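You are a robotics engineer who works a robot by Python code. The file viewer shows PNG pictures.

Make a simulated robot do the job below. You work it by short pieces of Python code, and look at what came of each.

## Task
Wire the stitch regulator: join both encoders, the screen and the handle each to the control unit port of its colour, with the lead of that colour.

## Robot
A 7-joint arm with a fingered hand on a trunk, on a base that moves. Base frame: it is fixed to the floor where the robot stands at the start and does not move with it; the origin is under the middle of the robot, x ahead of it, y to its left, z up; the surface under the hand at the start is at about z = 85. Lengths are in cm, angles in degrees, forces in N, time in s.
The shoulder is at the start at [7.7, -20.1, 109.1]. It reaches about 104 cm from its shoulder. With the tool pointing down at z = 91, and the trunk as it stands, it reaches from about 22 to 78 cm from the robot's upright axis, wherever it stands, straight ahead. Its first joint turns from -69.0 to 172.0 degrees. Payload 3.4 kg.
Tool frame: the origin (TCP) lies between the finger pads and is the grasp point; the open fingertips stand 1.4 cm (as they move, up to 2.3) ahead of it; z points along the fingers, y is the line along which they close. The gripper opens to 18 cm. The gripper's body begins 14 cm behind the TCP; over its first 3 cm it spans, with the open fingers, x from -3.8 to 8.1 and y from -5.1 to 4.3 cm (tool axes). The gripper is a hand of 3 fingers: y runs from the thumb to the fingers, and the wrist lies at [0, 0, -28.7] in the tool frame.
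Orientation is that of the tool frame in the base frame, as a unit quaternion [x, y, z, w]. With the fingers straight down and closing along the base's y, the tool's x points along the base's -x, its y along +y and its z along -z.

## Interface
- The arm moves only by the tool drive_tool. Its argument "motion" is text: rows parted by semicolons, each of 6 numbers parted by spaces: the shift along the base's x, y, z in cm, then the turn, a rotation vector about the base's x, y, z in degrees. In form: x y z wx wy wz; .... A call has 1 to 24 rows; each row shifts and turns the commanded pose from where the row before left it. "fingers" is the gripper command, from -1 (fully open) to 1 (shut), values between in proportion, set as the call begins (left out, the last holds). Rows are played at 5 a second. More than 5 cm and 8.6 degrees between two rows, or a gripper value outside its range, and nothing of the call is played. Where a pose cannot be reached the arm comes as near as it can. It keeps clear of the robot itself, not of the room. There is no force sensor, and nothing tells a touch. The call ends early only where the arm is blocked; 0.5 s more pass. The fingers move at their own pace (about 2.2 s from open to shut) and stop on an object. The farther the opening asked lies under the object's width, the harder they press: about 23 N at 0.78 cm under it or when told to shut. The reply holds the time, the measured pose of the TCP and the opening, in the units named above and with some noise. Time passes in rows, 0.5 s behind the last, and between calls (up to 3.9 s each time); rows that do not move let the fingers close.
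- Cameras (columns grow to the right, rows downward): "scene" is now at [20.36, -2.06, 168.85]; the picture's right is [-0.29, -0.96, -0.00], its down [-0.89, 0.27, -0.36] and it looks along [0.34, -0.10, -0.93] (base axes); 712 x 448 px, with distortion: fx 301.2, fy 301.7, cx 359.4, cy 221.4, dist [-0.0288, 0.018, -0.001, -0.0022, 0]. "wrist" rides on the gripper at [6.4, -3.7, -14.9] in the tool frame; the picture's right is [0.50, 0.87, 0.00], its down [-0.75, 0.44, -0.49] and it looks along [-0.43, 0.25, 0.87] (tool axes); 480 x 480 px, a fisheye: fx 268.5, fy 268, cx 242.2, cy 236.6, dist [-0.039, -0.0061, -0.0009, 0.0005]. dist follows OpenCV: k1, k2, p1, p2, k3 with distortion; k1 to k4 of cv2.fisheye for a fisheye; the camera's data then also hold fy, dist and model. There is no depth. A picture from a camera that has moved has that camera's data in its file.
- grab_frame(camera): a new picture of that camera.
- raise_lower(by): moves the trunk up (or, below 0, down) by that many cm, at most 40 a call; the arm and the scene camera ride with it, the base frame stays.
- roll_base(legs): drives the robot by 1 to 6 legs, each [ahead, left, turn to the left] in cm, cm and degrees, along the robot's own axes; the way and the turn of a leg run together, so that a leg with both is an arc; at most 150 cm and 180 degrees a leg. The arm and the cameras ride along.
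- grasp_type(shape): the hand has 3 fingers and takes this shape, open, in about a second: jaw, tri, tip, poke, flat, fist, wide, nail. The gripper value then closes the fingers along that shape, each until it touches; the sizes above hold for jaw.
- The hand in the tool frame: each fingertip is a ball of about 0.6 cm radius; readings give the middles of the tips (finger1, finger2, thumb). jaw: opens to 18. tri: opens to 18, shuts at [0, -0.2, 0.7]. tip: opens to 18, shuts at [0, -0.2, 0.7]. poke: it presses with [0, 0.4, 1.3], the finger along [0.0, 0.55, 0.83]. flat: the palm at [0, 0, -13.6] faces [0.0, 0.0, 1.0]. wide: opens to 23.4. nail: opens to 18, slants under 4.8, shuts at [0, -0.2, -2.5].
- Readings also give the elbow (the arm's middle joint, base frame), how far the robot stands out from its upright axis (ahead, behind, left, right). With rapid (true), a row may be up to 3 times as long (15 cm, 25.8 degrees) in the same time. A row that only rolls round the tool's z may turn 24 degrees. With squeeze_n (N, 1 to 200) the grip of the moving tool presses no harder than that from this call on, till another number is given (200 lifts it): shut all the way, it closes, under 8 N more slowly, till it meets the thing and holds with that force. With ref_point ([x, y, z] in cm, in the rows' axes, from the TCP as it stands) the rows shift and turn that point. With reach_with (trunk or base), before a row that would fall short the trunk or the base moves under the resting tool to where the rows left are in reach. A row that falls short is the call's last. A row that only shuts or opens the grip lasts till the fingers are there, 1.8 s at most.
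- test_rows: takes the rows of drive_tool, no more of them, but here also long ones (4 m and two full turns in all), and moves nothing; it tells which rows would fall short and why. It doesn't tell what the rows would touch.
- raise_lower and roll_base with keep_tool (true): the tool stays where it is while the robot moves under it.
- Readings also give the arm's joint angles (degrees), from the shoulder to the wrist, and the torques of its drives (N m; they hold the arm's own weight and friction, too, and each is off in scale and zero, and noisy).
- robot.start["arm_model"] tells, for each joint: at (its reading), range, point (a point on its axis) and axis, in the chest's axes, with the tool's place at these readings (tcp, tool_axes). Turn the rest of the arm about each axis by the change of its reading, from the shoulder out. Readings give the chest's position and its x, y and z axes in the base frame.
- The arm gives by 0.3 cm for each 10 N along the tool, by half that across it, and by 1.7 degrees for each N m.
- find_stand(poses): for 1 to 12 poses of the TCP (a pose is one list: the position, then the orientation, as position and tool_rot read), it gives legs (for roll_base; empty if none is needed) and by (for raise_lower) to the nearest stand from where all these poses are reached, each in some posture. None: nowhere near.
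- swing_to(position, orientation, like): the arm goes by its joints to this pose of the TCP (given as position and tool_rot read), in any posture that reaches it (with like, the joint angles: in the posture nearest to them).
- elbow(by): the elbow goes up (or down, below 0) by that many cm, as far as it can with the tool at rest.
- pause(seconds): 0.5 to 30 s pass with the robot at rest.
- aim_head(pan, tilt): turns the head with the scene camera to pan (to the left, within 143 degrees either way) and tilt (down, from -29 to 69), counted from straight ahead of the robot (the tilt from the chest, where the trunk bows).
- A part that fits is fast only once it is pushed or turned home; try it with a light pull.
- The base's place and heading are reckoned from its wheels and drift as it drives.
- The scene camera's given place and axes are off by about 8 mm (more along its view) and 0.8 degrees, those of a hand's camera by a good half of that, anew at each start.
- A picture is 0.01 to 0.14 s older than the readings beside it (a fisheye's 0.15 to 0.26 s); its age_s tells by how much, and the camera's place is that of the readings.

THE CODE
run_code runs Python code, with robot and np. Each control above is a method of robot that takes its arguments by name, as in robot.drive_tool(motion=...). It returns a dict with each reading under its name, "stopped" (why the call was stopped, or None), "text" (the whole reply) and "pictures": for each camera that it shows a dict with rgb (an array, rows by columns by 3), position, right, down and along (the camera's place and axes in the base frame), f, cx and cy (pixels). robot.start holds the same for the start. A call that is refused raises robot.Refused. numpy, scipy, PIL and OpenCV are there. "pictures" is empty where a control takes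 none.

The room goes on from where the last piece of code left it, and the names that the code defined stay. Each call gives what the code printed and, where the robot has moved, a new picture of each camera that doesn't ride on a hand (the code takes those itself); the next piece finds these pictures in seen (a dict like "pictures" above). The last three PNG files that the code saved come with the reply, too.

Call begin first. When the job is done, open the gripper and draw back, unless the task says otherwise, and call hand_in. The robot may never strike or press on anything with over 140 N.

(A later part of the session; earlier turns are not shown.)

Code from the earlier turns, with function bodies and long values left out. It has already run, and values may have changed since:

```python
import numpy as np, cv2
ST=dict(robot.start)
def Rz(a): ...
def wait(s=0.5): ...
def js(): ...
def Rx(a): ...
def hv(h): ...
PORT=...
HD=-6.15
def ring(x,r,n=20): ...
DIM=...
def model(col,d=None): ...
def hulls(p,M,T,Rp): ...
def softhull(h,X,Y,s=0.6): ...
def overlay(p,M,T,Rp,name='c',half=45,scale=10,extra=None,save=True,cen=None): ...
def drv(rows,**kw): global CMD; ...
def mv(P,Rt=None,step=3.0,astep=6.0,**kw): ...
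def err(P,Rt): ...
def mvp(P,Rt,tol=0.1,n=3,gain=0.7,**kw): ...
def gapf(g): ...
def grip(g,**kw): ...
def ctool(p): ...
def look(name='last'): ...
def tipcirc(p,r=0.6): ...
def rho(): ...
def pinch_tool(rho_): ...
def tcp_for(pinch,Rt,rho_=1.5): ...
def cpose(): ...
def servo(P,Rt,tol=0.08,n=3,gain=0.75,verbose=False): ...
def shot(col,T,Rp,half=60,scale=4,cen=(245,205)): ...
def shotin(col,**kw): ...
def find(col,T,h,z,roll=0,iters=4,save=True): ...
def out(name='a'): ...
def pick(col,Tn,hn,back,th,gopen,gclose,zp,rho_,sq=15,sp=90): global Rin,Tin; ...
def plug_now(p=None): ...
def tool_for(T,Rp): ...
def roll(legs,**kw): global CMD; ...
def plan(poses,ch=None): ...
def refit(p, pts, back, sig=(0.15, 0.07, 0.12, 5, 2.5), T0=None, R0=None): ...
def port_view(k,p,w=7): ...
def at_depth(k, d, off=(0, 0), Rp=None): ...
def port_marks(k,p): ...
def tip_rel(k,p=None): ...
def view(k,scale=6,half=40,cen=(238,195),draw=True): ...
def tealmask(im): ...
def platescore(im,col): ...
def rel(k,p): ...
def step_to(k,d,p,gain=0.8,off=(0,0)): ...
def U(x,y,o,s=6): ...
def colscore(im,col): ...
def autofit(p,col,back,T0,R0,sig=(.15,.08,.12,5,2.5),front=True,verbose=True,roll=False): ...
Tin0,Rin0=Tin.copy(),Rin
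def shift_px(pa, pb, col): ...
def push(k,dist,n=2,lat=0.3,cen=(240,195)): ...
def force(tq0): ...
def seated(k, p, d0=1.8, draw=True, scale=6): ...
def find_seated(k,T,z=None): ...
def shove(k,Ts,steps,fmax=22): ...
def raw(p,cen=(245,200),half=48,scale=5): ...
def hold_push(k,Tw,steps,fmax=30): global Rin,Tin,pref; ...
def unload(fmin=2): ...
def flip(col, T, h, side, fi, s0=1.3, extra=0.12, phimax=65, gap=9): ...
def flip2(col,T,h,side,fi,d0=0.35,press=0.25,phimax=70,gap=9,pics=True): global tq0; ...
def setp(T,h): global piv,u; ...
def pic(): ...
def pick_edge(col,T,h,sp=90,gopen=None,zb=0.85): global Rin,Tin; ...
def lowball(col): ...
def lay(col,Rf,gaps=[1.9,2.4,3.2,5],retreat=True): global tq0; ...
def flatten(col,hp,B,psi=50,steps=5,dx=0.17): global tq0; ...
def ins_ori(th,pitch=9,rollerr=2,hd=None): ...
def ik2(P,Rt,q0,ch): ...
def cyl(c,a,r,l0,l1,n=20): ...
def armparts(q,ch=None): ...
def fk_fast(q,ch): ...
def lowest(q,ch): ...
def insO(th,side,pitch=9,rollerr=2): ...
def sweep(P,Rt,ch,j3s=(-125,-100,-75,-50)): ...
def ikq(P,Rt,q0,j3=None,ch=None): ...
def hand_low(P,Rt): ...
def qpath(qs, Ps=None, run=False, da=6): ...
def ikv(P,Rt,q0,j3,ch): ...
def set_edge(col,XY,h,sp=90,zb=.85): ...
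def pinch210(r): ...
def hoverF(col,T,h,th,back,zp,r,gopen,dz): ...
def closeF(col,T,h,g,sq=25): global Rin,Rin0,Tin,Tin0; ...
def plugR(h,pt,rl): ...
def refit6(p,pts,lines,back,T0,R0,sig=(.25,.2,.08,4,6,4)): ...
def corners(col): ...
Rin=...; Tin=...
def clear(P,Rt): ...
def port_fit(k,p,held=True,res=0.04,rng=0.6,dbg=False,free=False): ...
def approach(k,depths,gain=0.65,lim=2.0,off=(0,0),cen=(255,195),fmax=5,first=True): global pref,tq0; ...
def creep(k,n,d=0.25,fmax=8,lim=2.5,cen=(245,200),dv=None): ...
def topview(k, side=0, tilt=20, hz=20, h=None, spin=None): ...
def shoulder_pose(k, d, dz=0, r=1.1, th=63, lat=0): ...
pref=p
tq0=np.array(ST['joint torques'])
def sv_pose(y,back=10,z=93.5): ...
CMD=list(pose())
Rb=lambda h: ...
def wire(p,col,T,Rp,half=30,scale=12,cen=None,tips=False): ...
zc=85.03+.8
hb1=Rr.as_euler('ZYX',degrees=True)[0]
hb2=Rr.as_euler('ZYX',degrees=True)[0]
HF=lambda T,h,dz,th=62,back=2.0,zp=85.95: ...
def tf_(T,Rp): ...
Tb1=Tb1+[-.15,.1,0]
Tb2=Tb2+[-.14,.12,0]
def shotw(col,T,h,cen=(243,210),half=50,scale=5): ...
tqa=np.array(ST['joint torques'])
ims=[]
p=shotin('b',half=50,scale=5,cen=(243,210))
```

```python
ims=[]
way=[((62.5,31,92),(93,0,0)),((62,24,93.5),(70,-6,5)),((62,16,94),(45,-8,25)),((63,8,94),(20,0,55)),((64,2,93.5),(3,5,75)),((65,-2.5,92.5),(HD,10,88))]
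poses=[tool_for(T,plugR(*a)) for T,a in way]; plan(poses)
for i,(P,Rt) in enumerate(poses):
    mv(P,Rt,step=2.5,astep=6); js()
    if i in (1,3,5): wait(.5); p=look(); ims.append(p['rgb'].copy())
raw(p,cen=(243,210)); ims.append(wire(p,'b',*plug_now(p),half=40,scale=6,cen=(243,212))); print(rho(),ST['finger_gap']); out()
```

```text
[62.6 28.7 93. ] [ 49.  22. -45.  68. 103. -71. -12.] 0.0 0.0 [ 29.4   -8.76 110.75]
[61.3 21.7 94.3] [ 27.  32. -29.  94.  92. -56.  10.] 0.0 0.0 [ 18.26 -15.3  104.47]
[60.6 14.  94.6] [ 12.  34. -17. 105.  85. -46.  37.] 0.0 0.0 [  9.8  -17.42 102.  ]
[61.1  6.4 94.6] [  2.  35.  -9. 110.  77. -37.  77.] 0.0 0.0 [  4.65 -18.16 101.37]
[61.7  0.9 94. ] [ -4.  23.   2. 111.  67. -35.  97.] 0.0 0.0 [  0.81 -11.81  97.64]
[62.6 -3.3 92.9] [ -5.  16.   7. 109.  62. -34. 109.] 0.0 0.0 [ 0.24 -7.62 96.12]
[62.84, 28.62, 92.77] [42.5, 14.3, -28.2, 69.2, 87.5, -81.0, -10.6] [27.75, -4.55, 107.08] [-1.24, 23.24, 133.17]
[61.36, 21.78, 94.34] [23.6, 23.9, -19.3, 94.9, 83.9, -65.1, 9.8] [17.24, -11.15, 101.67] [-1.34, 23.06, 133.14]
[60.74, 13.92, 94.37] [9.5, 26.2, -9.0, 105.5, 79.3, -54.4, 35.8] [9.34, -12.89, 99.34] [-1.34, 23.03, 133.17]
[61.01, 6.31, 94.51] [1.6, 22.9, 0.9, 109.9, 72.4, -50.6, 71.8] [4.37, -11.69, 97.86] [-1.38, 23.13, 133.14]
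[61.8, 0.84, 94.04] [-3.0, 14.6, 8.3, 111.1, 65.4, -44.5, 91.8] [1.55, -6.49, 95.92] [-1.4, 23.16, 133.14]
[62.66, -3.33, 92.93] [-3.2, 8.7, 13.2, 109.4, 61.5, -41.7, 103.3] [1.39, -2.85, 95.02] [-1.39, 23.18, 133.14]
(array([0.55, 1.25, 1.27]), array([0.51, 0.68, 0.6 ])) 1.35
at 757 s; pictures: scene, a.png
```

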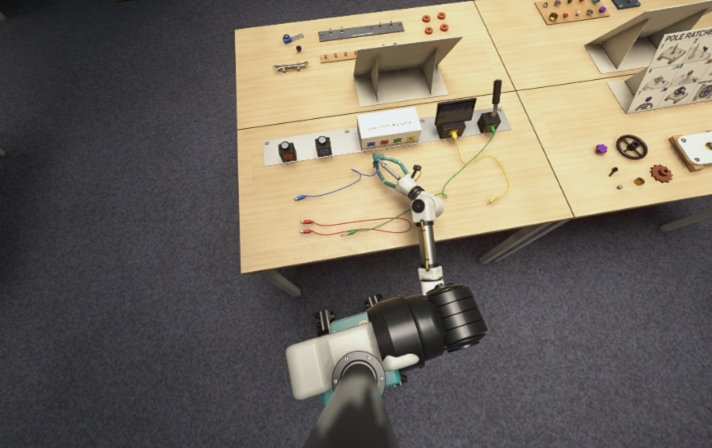

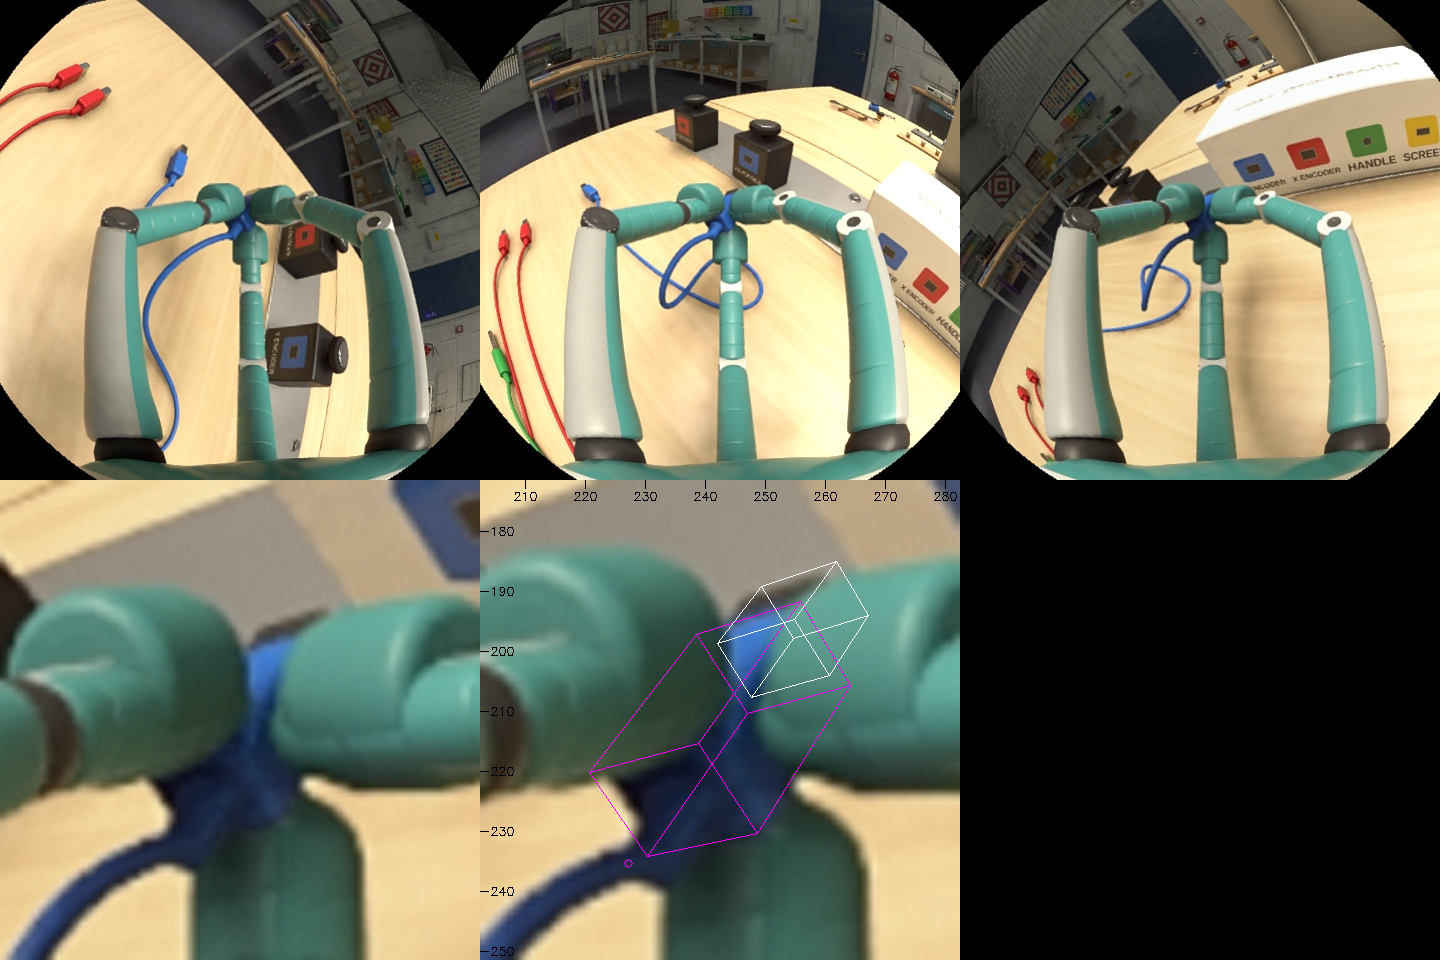

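```python
ims=[]
def stack(n=4):
    ps=[look() for i in range(n)]; q=dict(ps[-1]); q['rgb']=np.mean([a['rgb'] for a in ps],0).round().astype(np.uint8); return q
def gam(p,g=0.55):
    q=dict(p); q['rgb']=(255*(p['rgb']/255.)**g).astype(np.uint8); return q
def zoom(p,cen=(244,213),half=30,scale=12):
    c=np.array(cen); x0,y0=c-half
    im=cv2.resize(p['rgb'][y0:y0+2*half,x0:x0+2*half],None,fx=scale,fy=scale,interpolation=cv2.INTER_CUBIC).copy()
    for x in range((x0+4)//5*5,x0+2*half,5):
        X=int((x-x0+.5)*scale); cv2.putText(im,str(x),(X-12,14),0,0.4,(0,0,0),1)
        for y in range((y0+4)//5*5,y0+2*half,5): cv2.circle(im,(X,int((y-y0+.5)*scale)),1,(255,255,0),-1)
    for y in range((y0+4)//5*5,y0+2*half,5): cv2.putText(im,str(y),(2,int((y-y0+.5)*scale)+4),0,0.4,(0,0,0),1)
    return im
pz=stack(); ims.append(zoom(gam(pz)))
Ta,Ra,pres=autofit(pz,'b',2.0,Tin,Rin,sig=(.25,.2,.08,4,6),roll=True)
P,Rc=pz['ct']; ims.append(wire(gam(pz),'b',P+Rc.apply(Ta),Rc*Ra,half=30,scale=12,cen=(244,213))); out()
```

```text
autofit dx,dy,dz,pitchdown,yaw,roll [-0.01 -0.34 -0.05 -3.28 -7.95  0.14] present 0.91
at 757 s; pictures: a.png
```

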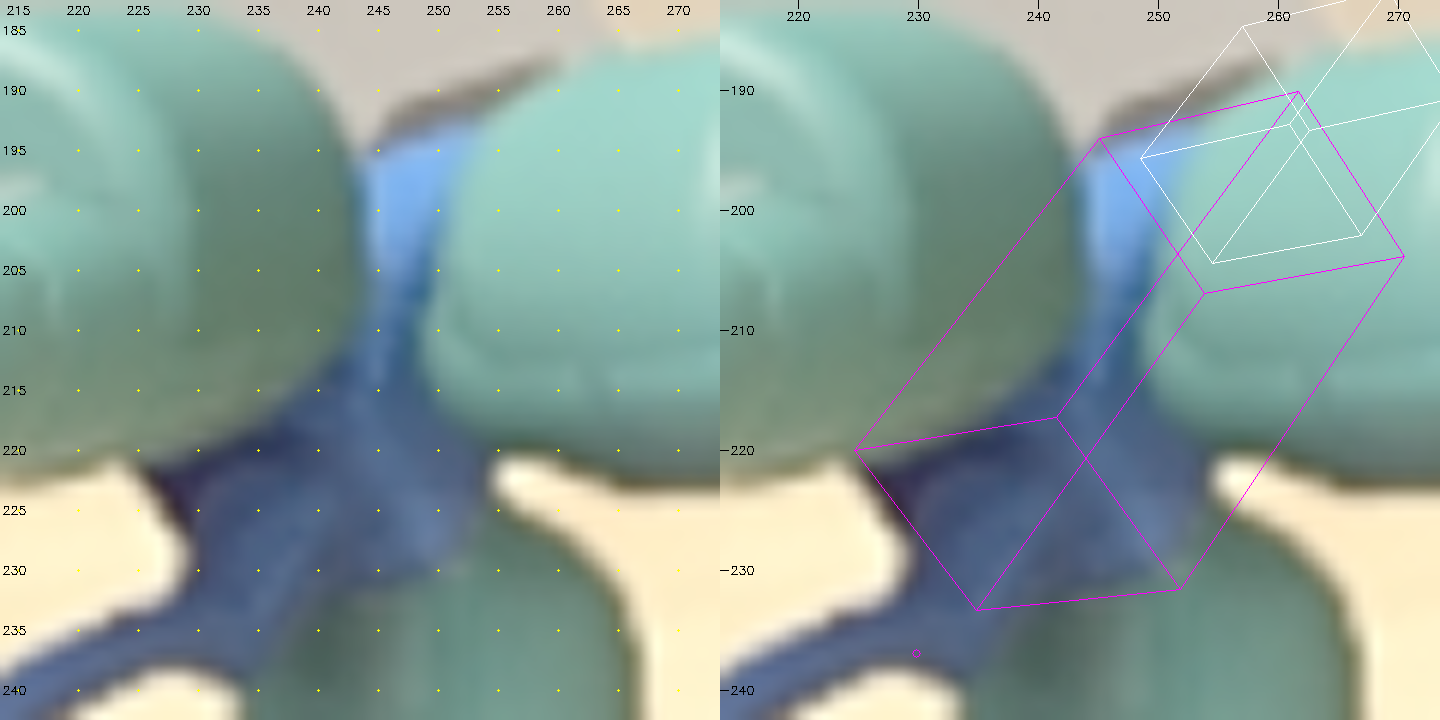

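```python
ims=[]
C=corners('b'); tA,tB=[1.12,.575,.4],[1.12,-.575,.4]
pts=[(C['rtr'],(242.8,216.5)),(C['rbr'],(250.7,229.3)),(C['rtl'],(224.3,220.8)),(C['rel'],(232,235.7)),(tA,(246.3,191.3))]
lines=[(C['rtl'],C['rbl'],(228.7,227)),(C['rbr'],C['fbr'],(254.3,222)),(C['rtr'],C['ftr'],(247.5,204)),(C['rtr'],C['ftr'],(251,196)),(C['ftl'],C['ftr'],(244,195.7)),(C['ftl'],C['ftr'],(252.5,192.8)),(tA,tB,(258,187.6))]
Ta,Ra=refit6(pz,pts,lines,2.0,Tin0,Rin0)
ims.append(wire(gam(pz),'b',P+Rc.apply(Ta),Rc*Ra,half=30,scale=12,cen=(244,213))); out()
Tin,Rin=Ta,Ra
for pt in (6,7,8,9): print(pt,clear(*at_depth('bC',1.0,Rp=plugR(HD,pt,90))))
```

```text
refit dx,dy,dz,pitchdown,yaw,roll [ 0.26  0.11 -0.17 -1.64  4.97 -0.75] res [-1.46 -2.41  1.39 -0.27 -1.76  0.44 -0.64 -0.72 -0.43  0.03 -2.06 -1.49 -0.67 -2.43 -0.1   0.49  1.65]
6 (np.float64(0.36), np.float64(1.84))
7 (np.float64(0.57), np.float64(2.15))
8 (np.float64(0.78), np.float64(2.47))
9 (np.float64(1.0), np.float64(2.78))
at 757 s; pictures: a.png
```

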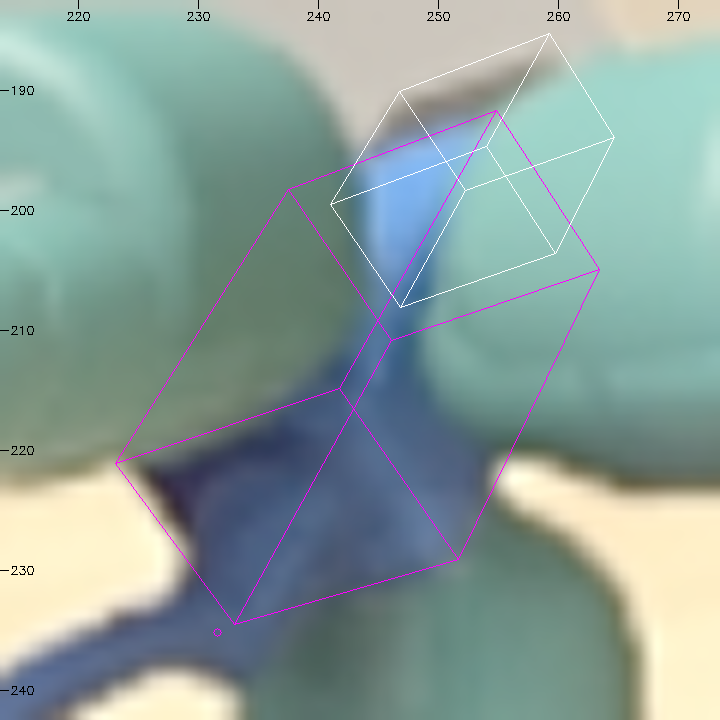

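```python
ims=[]
def corners2(col,e=.07):
    d=DIM[col]; L,W,H=d['L']-e/2,d['W']/2-e,d['H']/2-e
    return dict(rtr=[-L,-W,H],rbr=[-L,-W,-H],rtl=[-L,W,H],rbl=[-L,W,-H],ftr=[-e/2,-W,H],ftl=[-e/2,W,H],fbr=[-e/2,-W,-H],fbl=[-e/2,W,-H],rel=[-L-1,0,0])
def fitin(pz,col,rtr,rbr,rtl,rel,tipl=None,left=None,botr=None,topr=(),front=(),tip=(),e=.06,sig=(.25,.2,.05,4,6,4),back=2.0):
    C=corners2(col,e); d=DIM[col]; tA,tB=[d['tl']-.18,d['tw']/2,d['th']/2],[d['tl']-.18,-d['tw']/2,d['th']/2]
    pts=[(m,uv) for m,uv in [(C['rtr'],rtr),(C['rbr'],rbr),(C['rtl'],rtl),(C['rel'],rel),(tA,tipl)] if uv is not None]
    lines=[(C['rtl'],C['rbl'],left)]*(left is not None)+[(C['rbr'],C['fbr'],botr)]*(botr is not None)+[(C['rtr'],C['ftr'],u) for u in topr]+[(C['ftl'],C['ftr'],u) for u in front]+[(tA,tB,u) for u in tip]
    Ta,Ra=refit6(pz,pts,lines,back,Tin0,Rin0,sig=sig); P,Rc=pz['ct']
    ims.append(wire(gam(pz),col,P+Rc.apply(Ta),Rc*Ra,half=30,scale=12,cen=(244,213)))
    print('tip in tool',Ta+Ra.apply([d['tl'],0,0]),'axis',Ra.apply([1,0,0])); return Ta,Ra
print('before',Tin+Rin.apply([1.3,0,0]),Rin.apply([1,0,0]))
for e in (.05,.08):
    Ta,Ra=fitin(pz,'b',(242.8,216.5),(250.7,229.3),(224.3,220.8),(232,235.7),(246.3,191.3),(228.7,227),(254.3,222),[(247.5,204),(251,196)],[(244,195.7),(252.5,192.8)],[(258,187.6)],e=e)
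Tin,Rin=Ta,Ra
for pt in (5,6,7,8): print(pt,clear(*at_depth('bC',1.0,Rp=plugR(HD,pt,90))))
out()
```

```text
before [0.45 0.35 4.11] [0.35 0.17 0.92]
refit dx,dy,dz,pitchdown,yaw,roll [ 0.08 -0.05 -0.08 -1.52  5.23 -0.66] res [-1.4  -2.32  1.11 -0.56 -1.47  0.47 -0.68 -0.7  -0.63 -0.17 -1.79 -0.94 -0.75 -2.49 -0.54  0.05  2.04]
tip in tool [0.53 0.29 3.88] axis [0.35 0.17 0.92]
refit dx,dy,dz,pitchdown,yaw,roll [ 0.01 -0.11 -0.04 -1.72  5.46 -0.58] res [-1.39 -1.71  0.46 -0.97 -0.61  0.77 -0.48 -0.62 -0.94 -0.37 -1.08  0.21 -0.97 -2.57 -1.21 -0.63  2.47]
tip in tool [0.56 0.25 3.8 ] axis [0.35 0.17 0.92]
5 (np.float64(0.01), np.float64(1.41))
6 (np.float64(0.22), np.float64(1.72))
7 (np.float64(0.43), np.float64(2.04))
8 (np.float64(0.63), np.float64(2.35))
at 757 s; pictures: a.png
```

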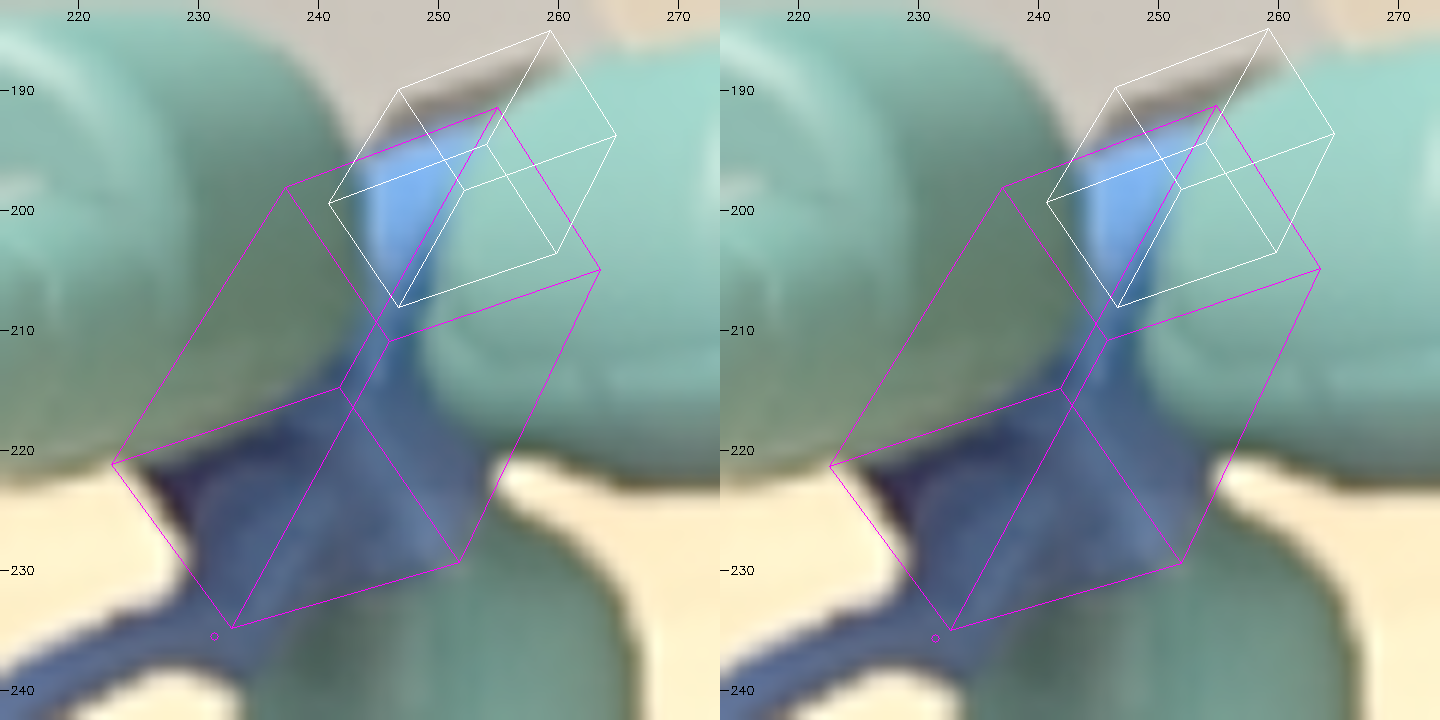

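```python
ims=[]
k='bC'; RI=plugR(HD,6.5,90)
P,Rt=at_depth(k,-4,off=(0,1.0),Rp=RI); mv(P,Rt,step=1.5,astep=4); servo(P,Rt,n=1); js(); print(lowest(ST['joint angles'],None))
p1=view(k,cen=(255,185),half=48,scale=5); o1=port_view(k,p1); print(port_fit(k,p1,free=True))
P,Rt=at_depth(k,-3,off=(0,0.1),Rp=RI); servo(P,Rt,n=2)
p2=view(k,cen=(255,185),half=48,scale=5); o2=port_view(k,p2); print(port_fit(k,p2,free=True,dbg=True)); print(shift_px(pz,p2,'b')); out()
```

```text
[65.17, -3.39, 90.8] [-0.8, 4.5, 12.7, 103.5, 60.3, -34.6, 99.6] [2.61, -0.32, 94.34] [-1.37, 23.09, 133.11]
3.984453003737329
tip depth,left,up [-3.96 -0.08  0.8 ] cmd-meas [-0.21  0.15  0.29] gap 1.27 tq [9.3, 5.0, 0.61, 8.97, -0.02, 0.45, -0.16]
bC onplane [73.14 -3.46 89.31] onz [73.   -3.52 89.38] size [3.33 2.73] 0.95
(array([73.15, -3.35, 89.38]), np.float64(2.1035842591960815e-17), np.float64(0.8299547793544363))
tip depth,left,up [-3.    0.   -0.06] cmd-meas [-0.18  0.04  0.29] gap 1.28 tq [10.11, 4.73, 0.9, 9.27, -0.03, 0.38, -0.17]
bC onplane [73.14 -3.4  89.23] onz [72.81 -3.53 89.38] size [3.36 2.76] 0.96
(array([73.15, -3.38, 89.21]), np.float64(0.019135844705110382), np.float64(0.8602837985342273))
(array([-1.25, -0.5 ]), 0.9701747894287109)
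at 762 s; pictures: scene, dbg.png, a.png
```

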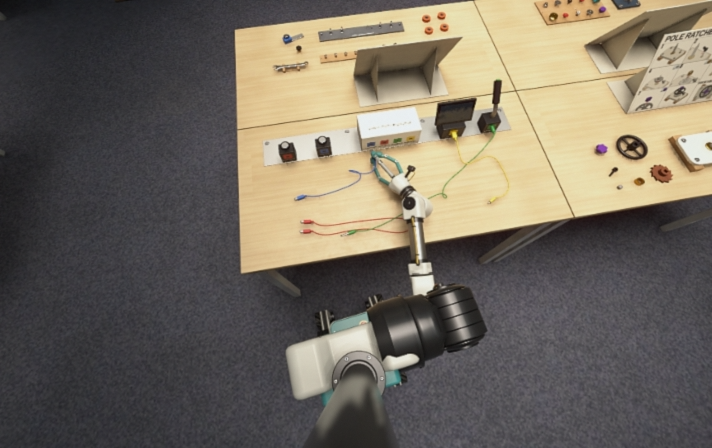

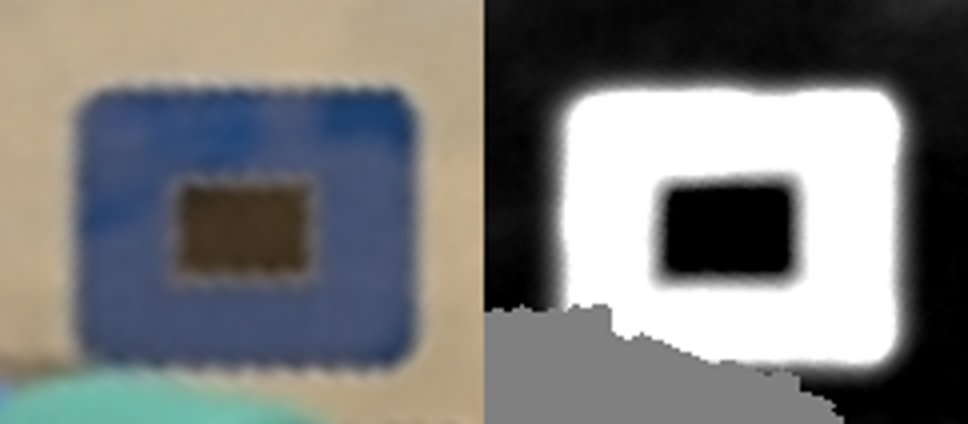

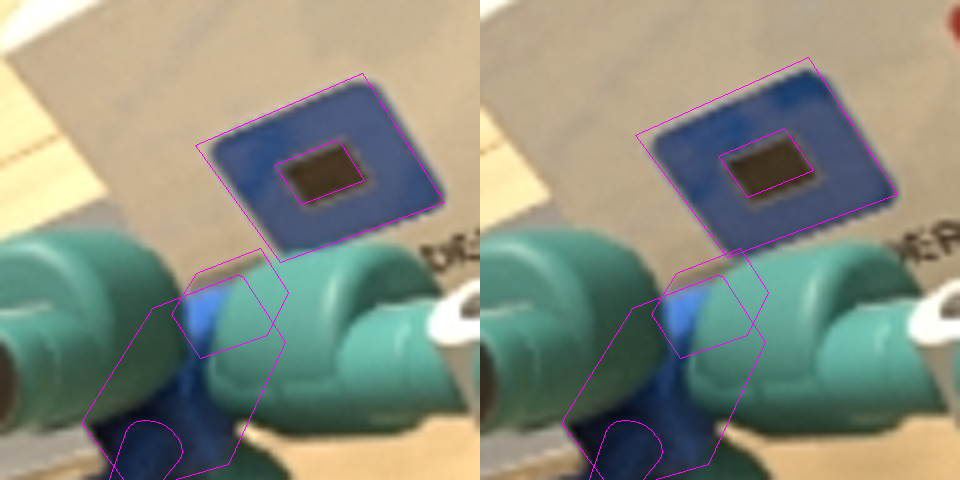

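```python
ims=[]
PORT['bC']=np.array([73.0,-3.46,89.32])
p=approach('bC',[-2.0,-1.2,-.6,-.25],cen=(250,195)); out()
```

```text
tip depth,left,up [-2.86  0.14 -0.  ] cmd-meas [-0.18  0.03  0.29] gap 1.28 tq [9.99, 4.27, 0.74, 9.33, -0.05, 0.47, -0.16]
  rel [-2.86  0.14 -0.  ]
tip depth,left,up [-2.04 -0.13  0.12] cmd-meas [-0.12  0.2   0.18] gap 1.28 tq [9.99, 4.4, 1.14, 9.43, -0.05, 0.36, -0.09]
  rel [-2.04 -0.11 -0.  ] shift [0. 0.] 0.97 F [0. 0. 0.]
tip depth,left,up [-1.13  0.01  0.15] cmd-meas [-0.19  0.15  0.15] gap 1.25 tq [10.57, 4.4, 0.88, 9.54, -0.02, 0.4, -0.16]
  rel [-1.13  0.03 -0.  ] shift [-0.25  0.25] 0.98 F [1.25 0.41 0.02]
tip depth,left,up [-0.59  0.11  0.19] cmd-meas [-0.22  0.02  0.11] gap 1.24 tq [10.93, 4.61, 0.92, 9.39, -0.03, 0.37, -0.15]
  rel [-0.59  0.11  0.07] shift [0.   0.25] 0.97 F [ 2.24  0.45 -0.25]
tip depth,left,up [-0.23  0.07  0.09] cmd-meas [-0.24  0.    0.17] gap 1.17 tq [11.32, 5.06, 0.91, 9.64, -0.03, 0.34, -0.18]
  rel [-0.23  0.08 -0.08] shift [-0.25 -0.5 ] 0.97 F [2.26 0.4  0.12]
at 769 s; pictures: scene, a.png
```

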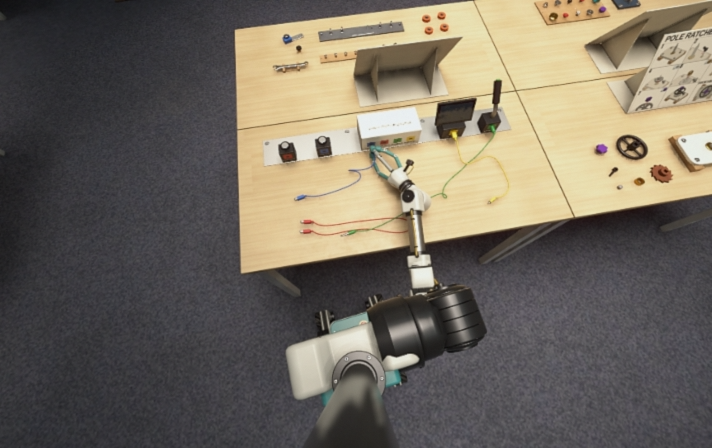

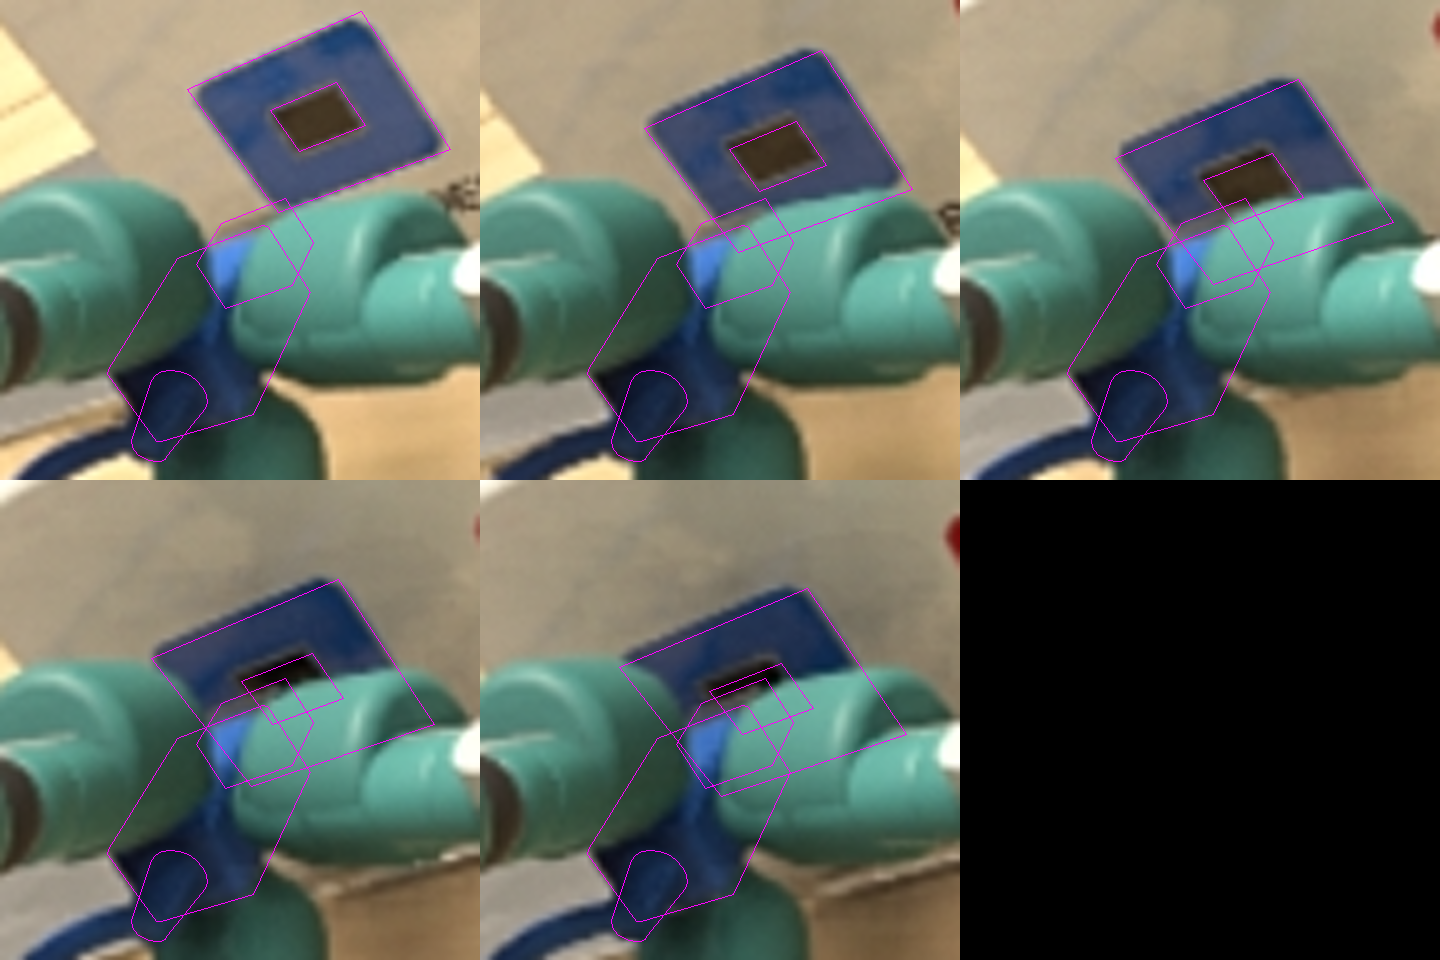

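```python
ims=[]
drv([np.r_[hv(HD)*.2-hv(HD+90)*.04+[0,0,.02],0,0,0]])
p=creep('bC',4,d=0.22,fmax=6.5); out()
```

```text
tip [ 0.09 -0.08  0.1 ] F [ 2.8   0.91 -0.2 ] slip [0. 1.] 0.97 gap 1.3
tip [0.18 0.08 0.04] F [ 6.71  1.94 -1.13] slip [-0.25  1.  ] 0.95 gap 1.27
stop
at 773 s; pictures: scene, a.png
```

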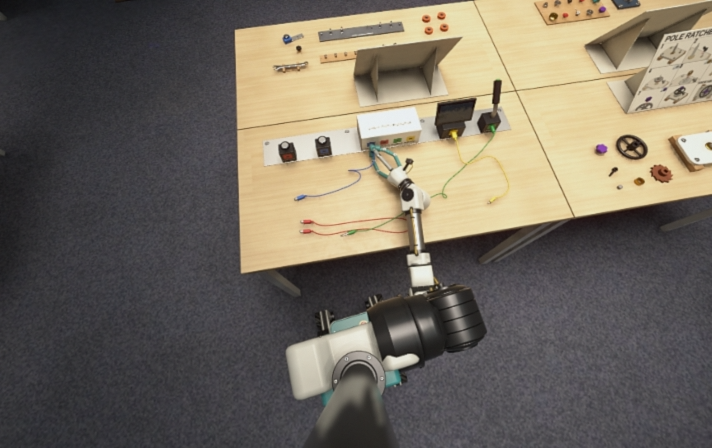

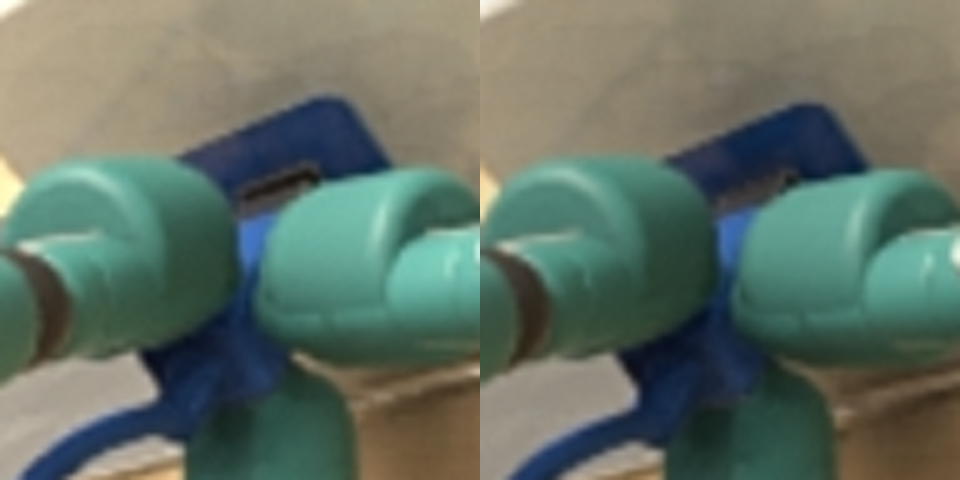

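```python
ims=[]
pz2=stack(); ims.append(zoom(gam(pz2),cen=(250,192),half=20,scale=18))
drv([np.r_[-hv(HD)*.35,0,0,0]]); wait(.6); pz3=stack(); ims.append(zoom(gam(pz3),cen=(250,192),half=20,scale=18)); print(force(tq0),tip_rel('bC',pz3),rel('bC',pz3)); out()
```

```text
[ 3.26  0.43 -0.38] [-0.11 -0.01 -0.  ] [-0.11 -0.01 -0.  ]
at 774 s; pictures: scene, a.png
```

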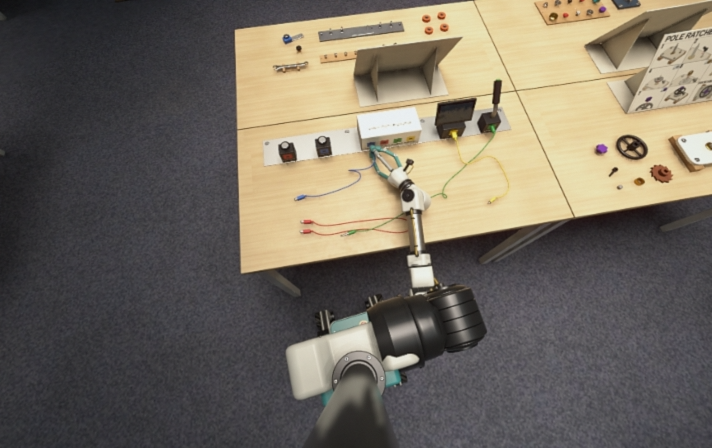

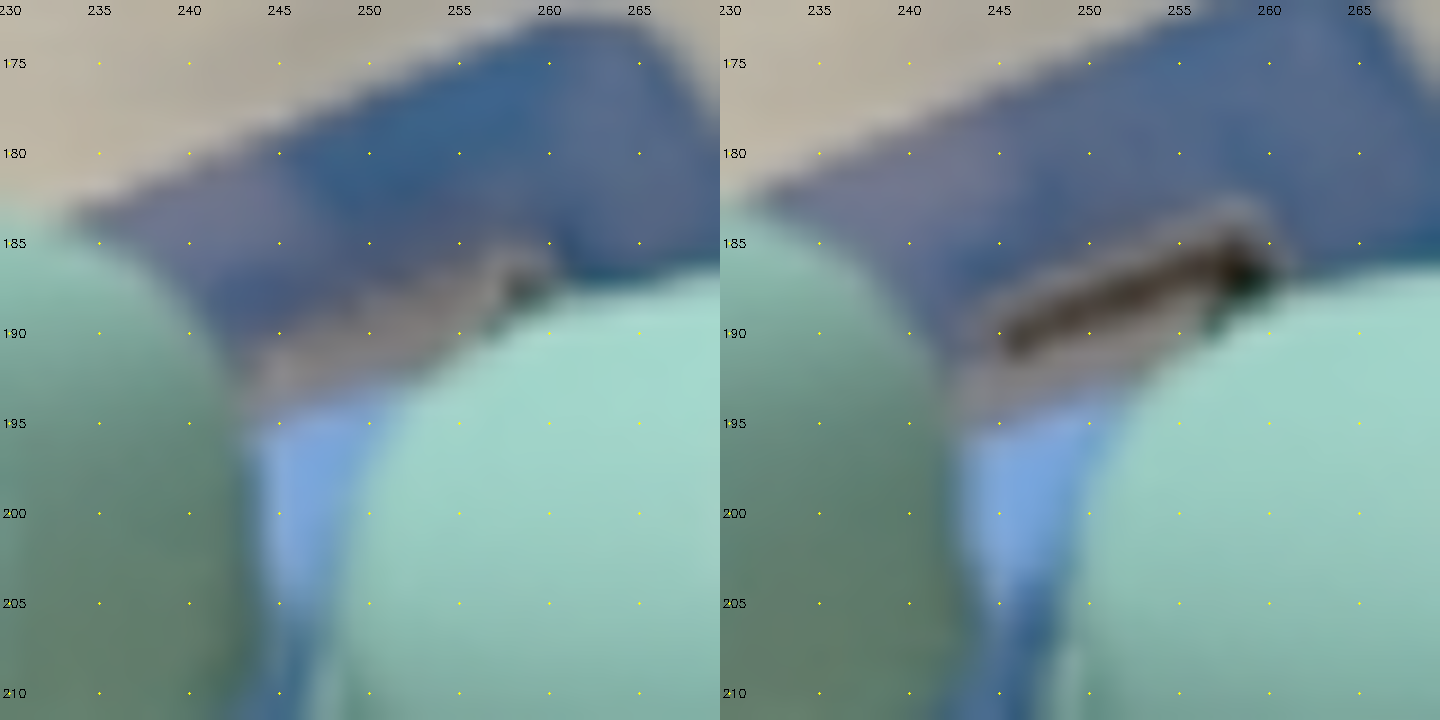

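```python
ims=[]
drv([np.r_[hv(HD)*.15-hv(HD+90)*.12,0,0,0]]); wait(.5)
def creep2(k,n,dv,fmax=8,lim=2.5):
    for i in range(n):
        drv([np.r_[dv/2,0,0,0]]*2); wait(.5); p=look(); ims.append(zoom(gam(p,.65),cen=(246,206),half=40,scale=6)); F=force(tq0); sp,vv=shift_px(pref,p,k[0])
        print('tip',tip_rel(k,p),'F',F,'slip',sp,round(vv,2),'gap',ST['finger_gap'])
        if F[0]>fmax or abs(F[2])>8 or np.linalg.norm(sp)>lim: print('stop'); break
    return p
p=creep2('bC',3,hv(HD)*.2,fmax=8); out()
```

```text
tip [ 0.24 -0.14  0.13] F [ 4.46  0.66 -0.49] slip [-0.5   0.75] 0.96 gap 1.34
tip [ 0.53 -0.19  0.06] F [ 8.37  1.35 -1.33] slip [-1.   1.5] 0.95 gap 1.34
stop
at 778 s; pictures: scene, a.png
```

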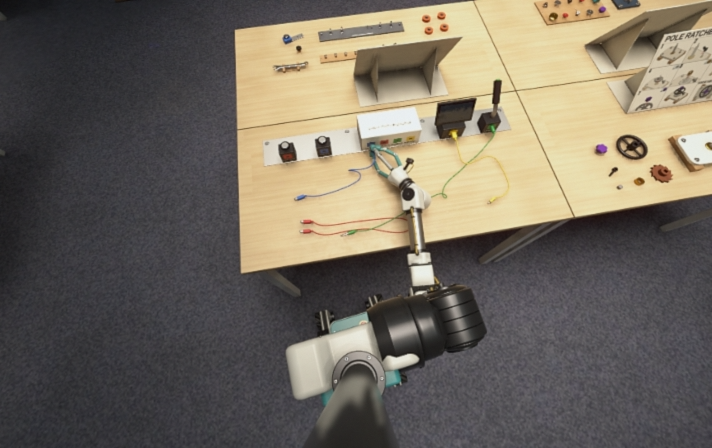

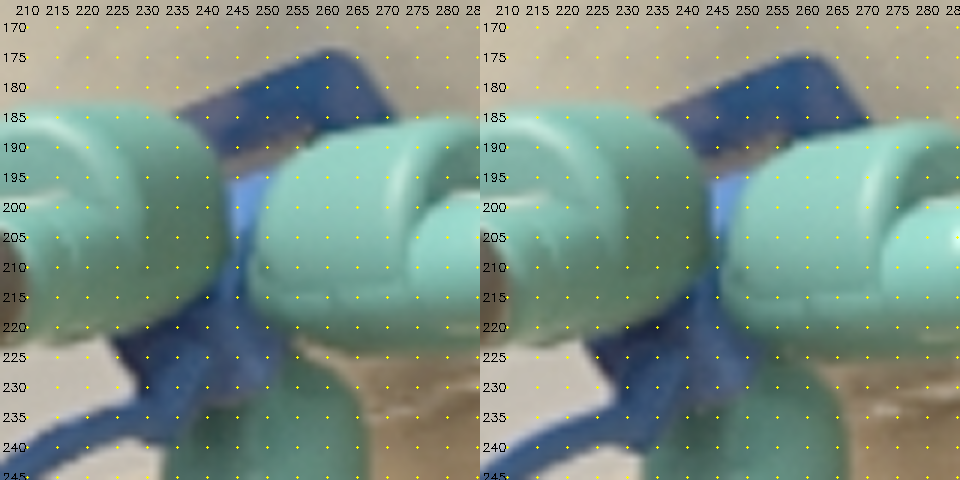

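```python
ims=[]
print(grip(0.65,squeeze_n=25)); wait(.5)
p=look(); ims.append(zoom(gam(p,.65),cen=(246,206),half=40,scale=6)); print(force(tq0),shift_px(pref,p,'b')); pref=p
p=creep2('bC',4,hv(HD)*.18,fmax=17,lim=3); print(ST['fingertips']); out()
```

```text
(1.42, [[0.15, 0.17, 0.26], [-0.99, 0.59, 0.66], [0.06, -1.01, 0.55]])
[ 5.9   1.76 -0.48] (array([-1.25,  3.25]), 0.9489075541496277)
tip [ 0.45 -0.24 -0.11] F [10.14  2.34 -1.73] slip [-0.25  0.  ] 0.99 gap 1.39
tip [ 0.56 -0.22  0.05] F [11.6   2.42 -1.49] slip [-0.5   0.25] 0.99 gap 1.39
tip [ 0.74 -0.32  0.14] F [11.8   2.23 -0.35] slip [-0.25  0.25] 0.98 gap 1.43
tip [ 0.79 -0.23  0.04] F [13.29  2.55 -0.33] slip [-0.25  0.5 ] 0.96 gap 1.41
[[0.15, 0.17, 0.26], [-1.03, 0.59, 0.6], [-0.04, -1.09, 0.59]]
at 786 s; pictures: scene, a.png
```

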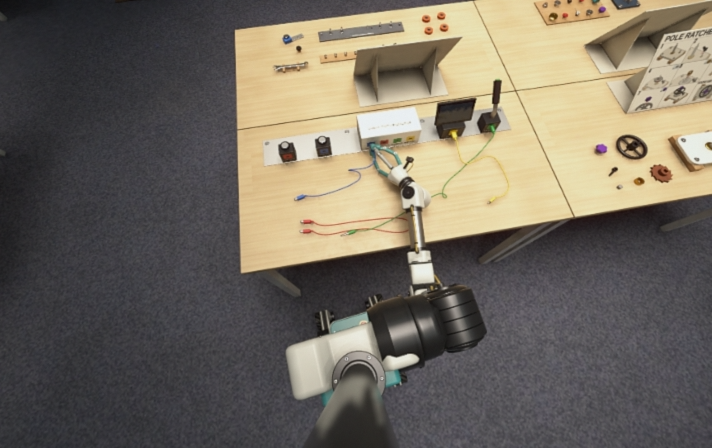

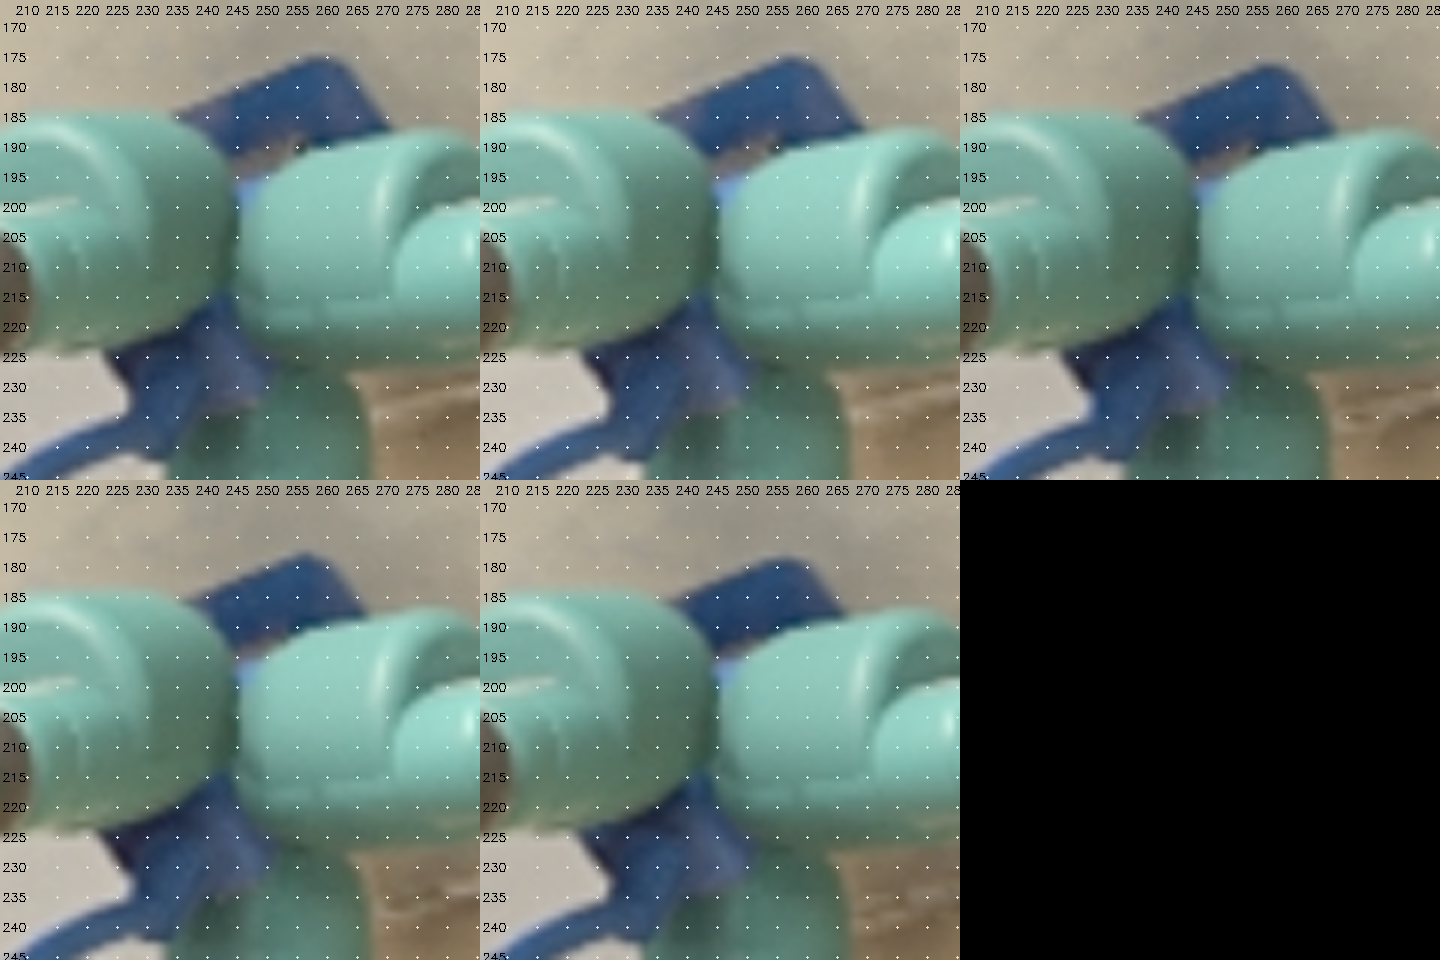

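```python
ims=[]
p=creep2('bC',7,hv(HD)*.2,fmax=22,lim=5); print(ST['fingertips']); out()
```

```text
tip [ 0.91 -0.37 -0.11] F [16.21  3.14 -1.38] slip [-0.75  0.5 ] 0.93 gap 1.54
tip [ 1.11 -0.32  0.1 ] F [19.52  4.32 -1.3 ] slip [-1.   0.5] 0.92 gap 1.56
tip [ 0.99 -0.31 -0.13] F [21.12  3.84 -0.18] slip [-0.5  1. ] 0.93 gap 1.56
tip [ 1.22 -0.44 -0.02] F [22.21  4.26 -0.24] slip [-0.75  3.25] 0.78 gap 1.5
stop
[[0.02, 0.05, 0.18], [-0.86, 0.81, 0.58], [0.01, -0.94, 0.45]]
at 791 s; pictures: scene, a.png
```

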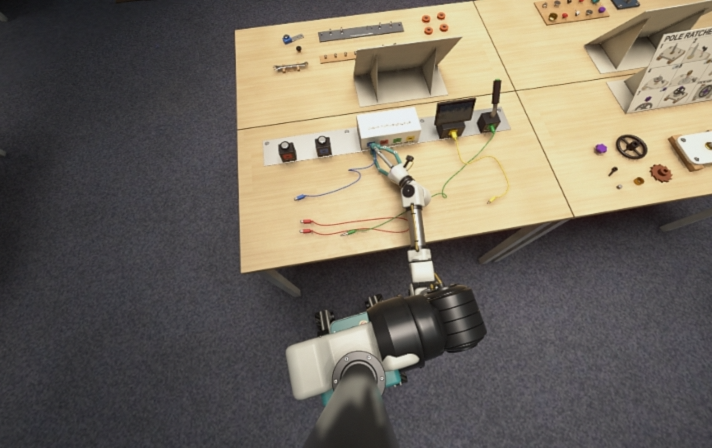

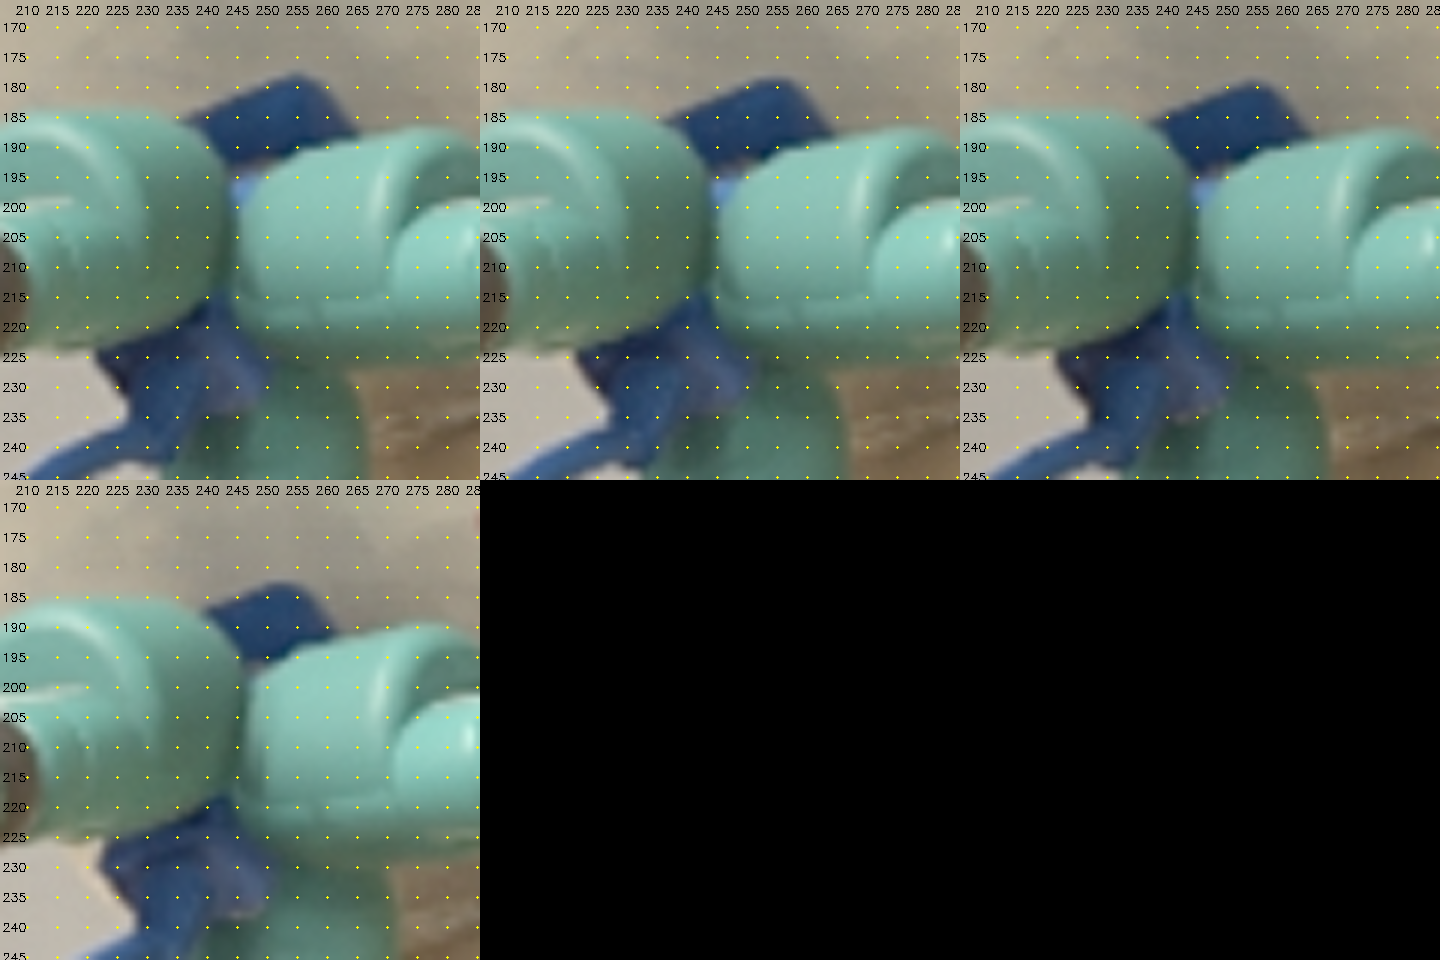

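```python
ims=[]
def release(k):
    unload(); P,Rt=cpose(); grip(2.2,squeeze_n=200); wait(.5); p=look(); ims.append(zoom(gam(p,.65),cen=(246,206),half=40,scale=6))
    zt=Rt.apply([0,0,1.]); mv(CMD[0]-zt*2.0+np.array([0,0,.1]),step=.5); mv(CMD[0]-zt*2.5+np.array([0,0,.8]),step=.8); wait(.5); p=look(); ims.append(zoom(gam(p,.65),cen=(246,206),half=40,scale=6)); ims.append(p['rgb'].copy())
release('bC'); out()
```

```text
F [22.21  4.26 -0.24]
 F [12.48  4.21 -1.34]
 F [3.5  3.14 0.24]
 F [2.22 2.69 0.78]
at 800 s; pictures: scene, a.png
```

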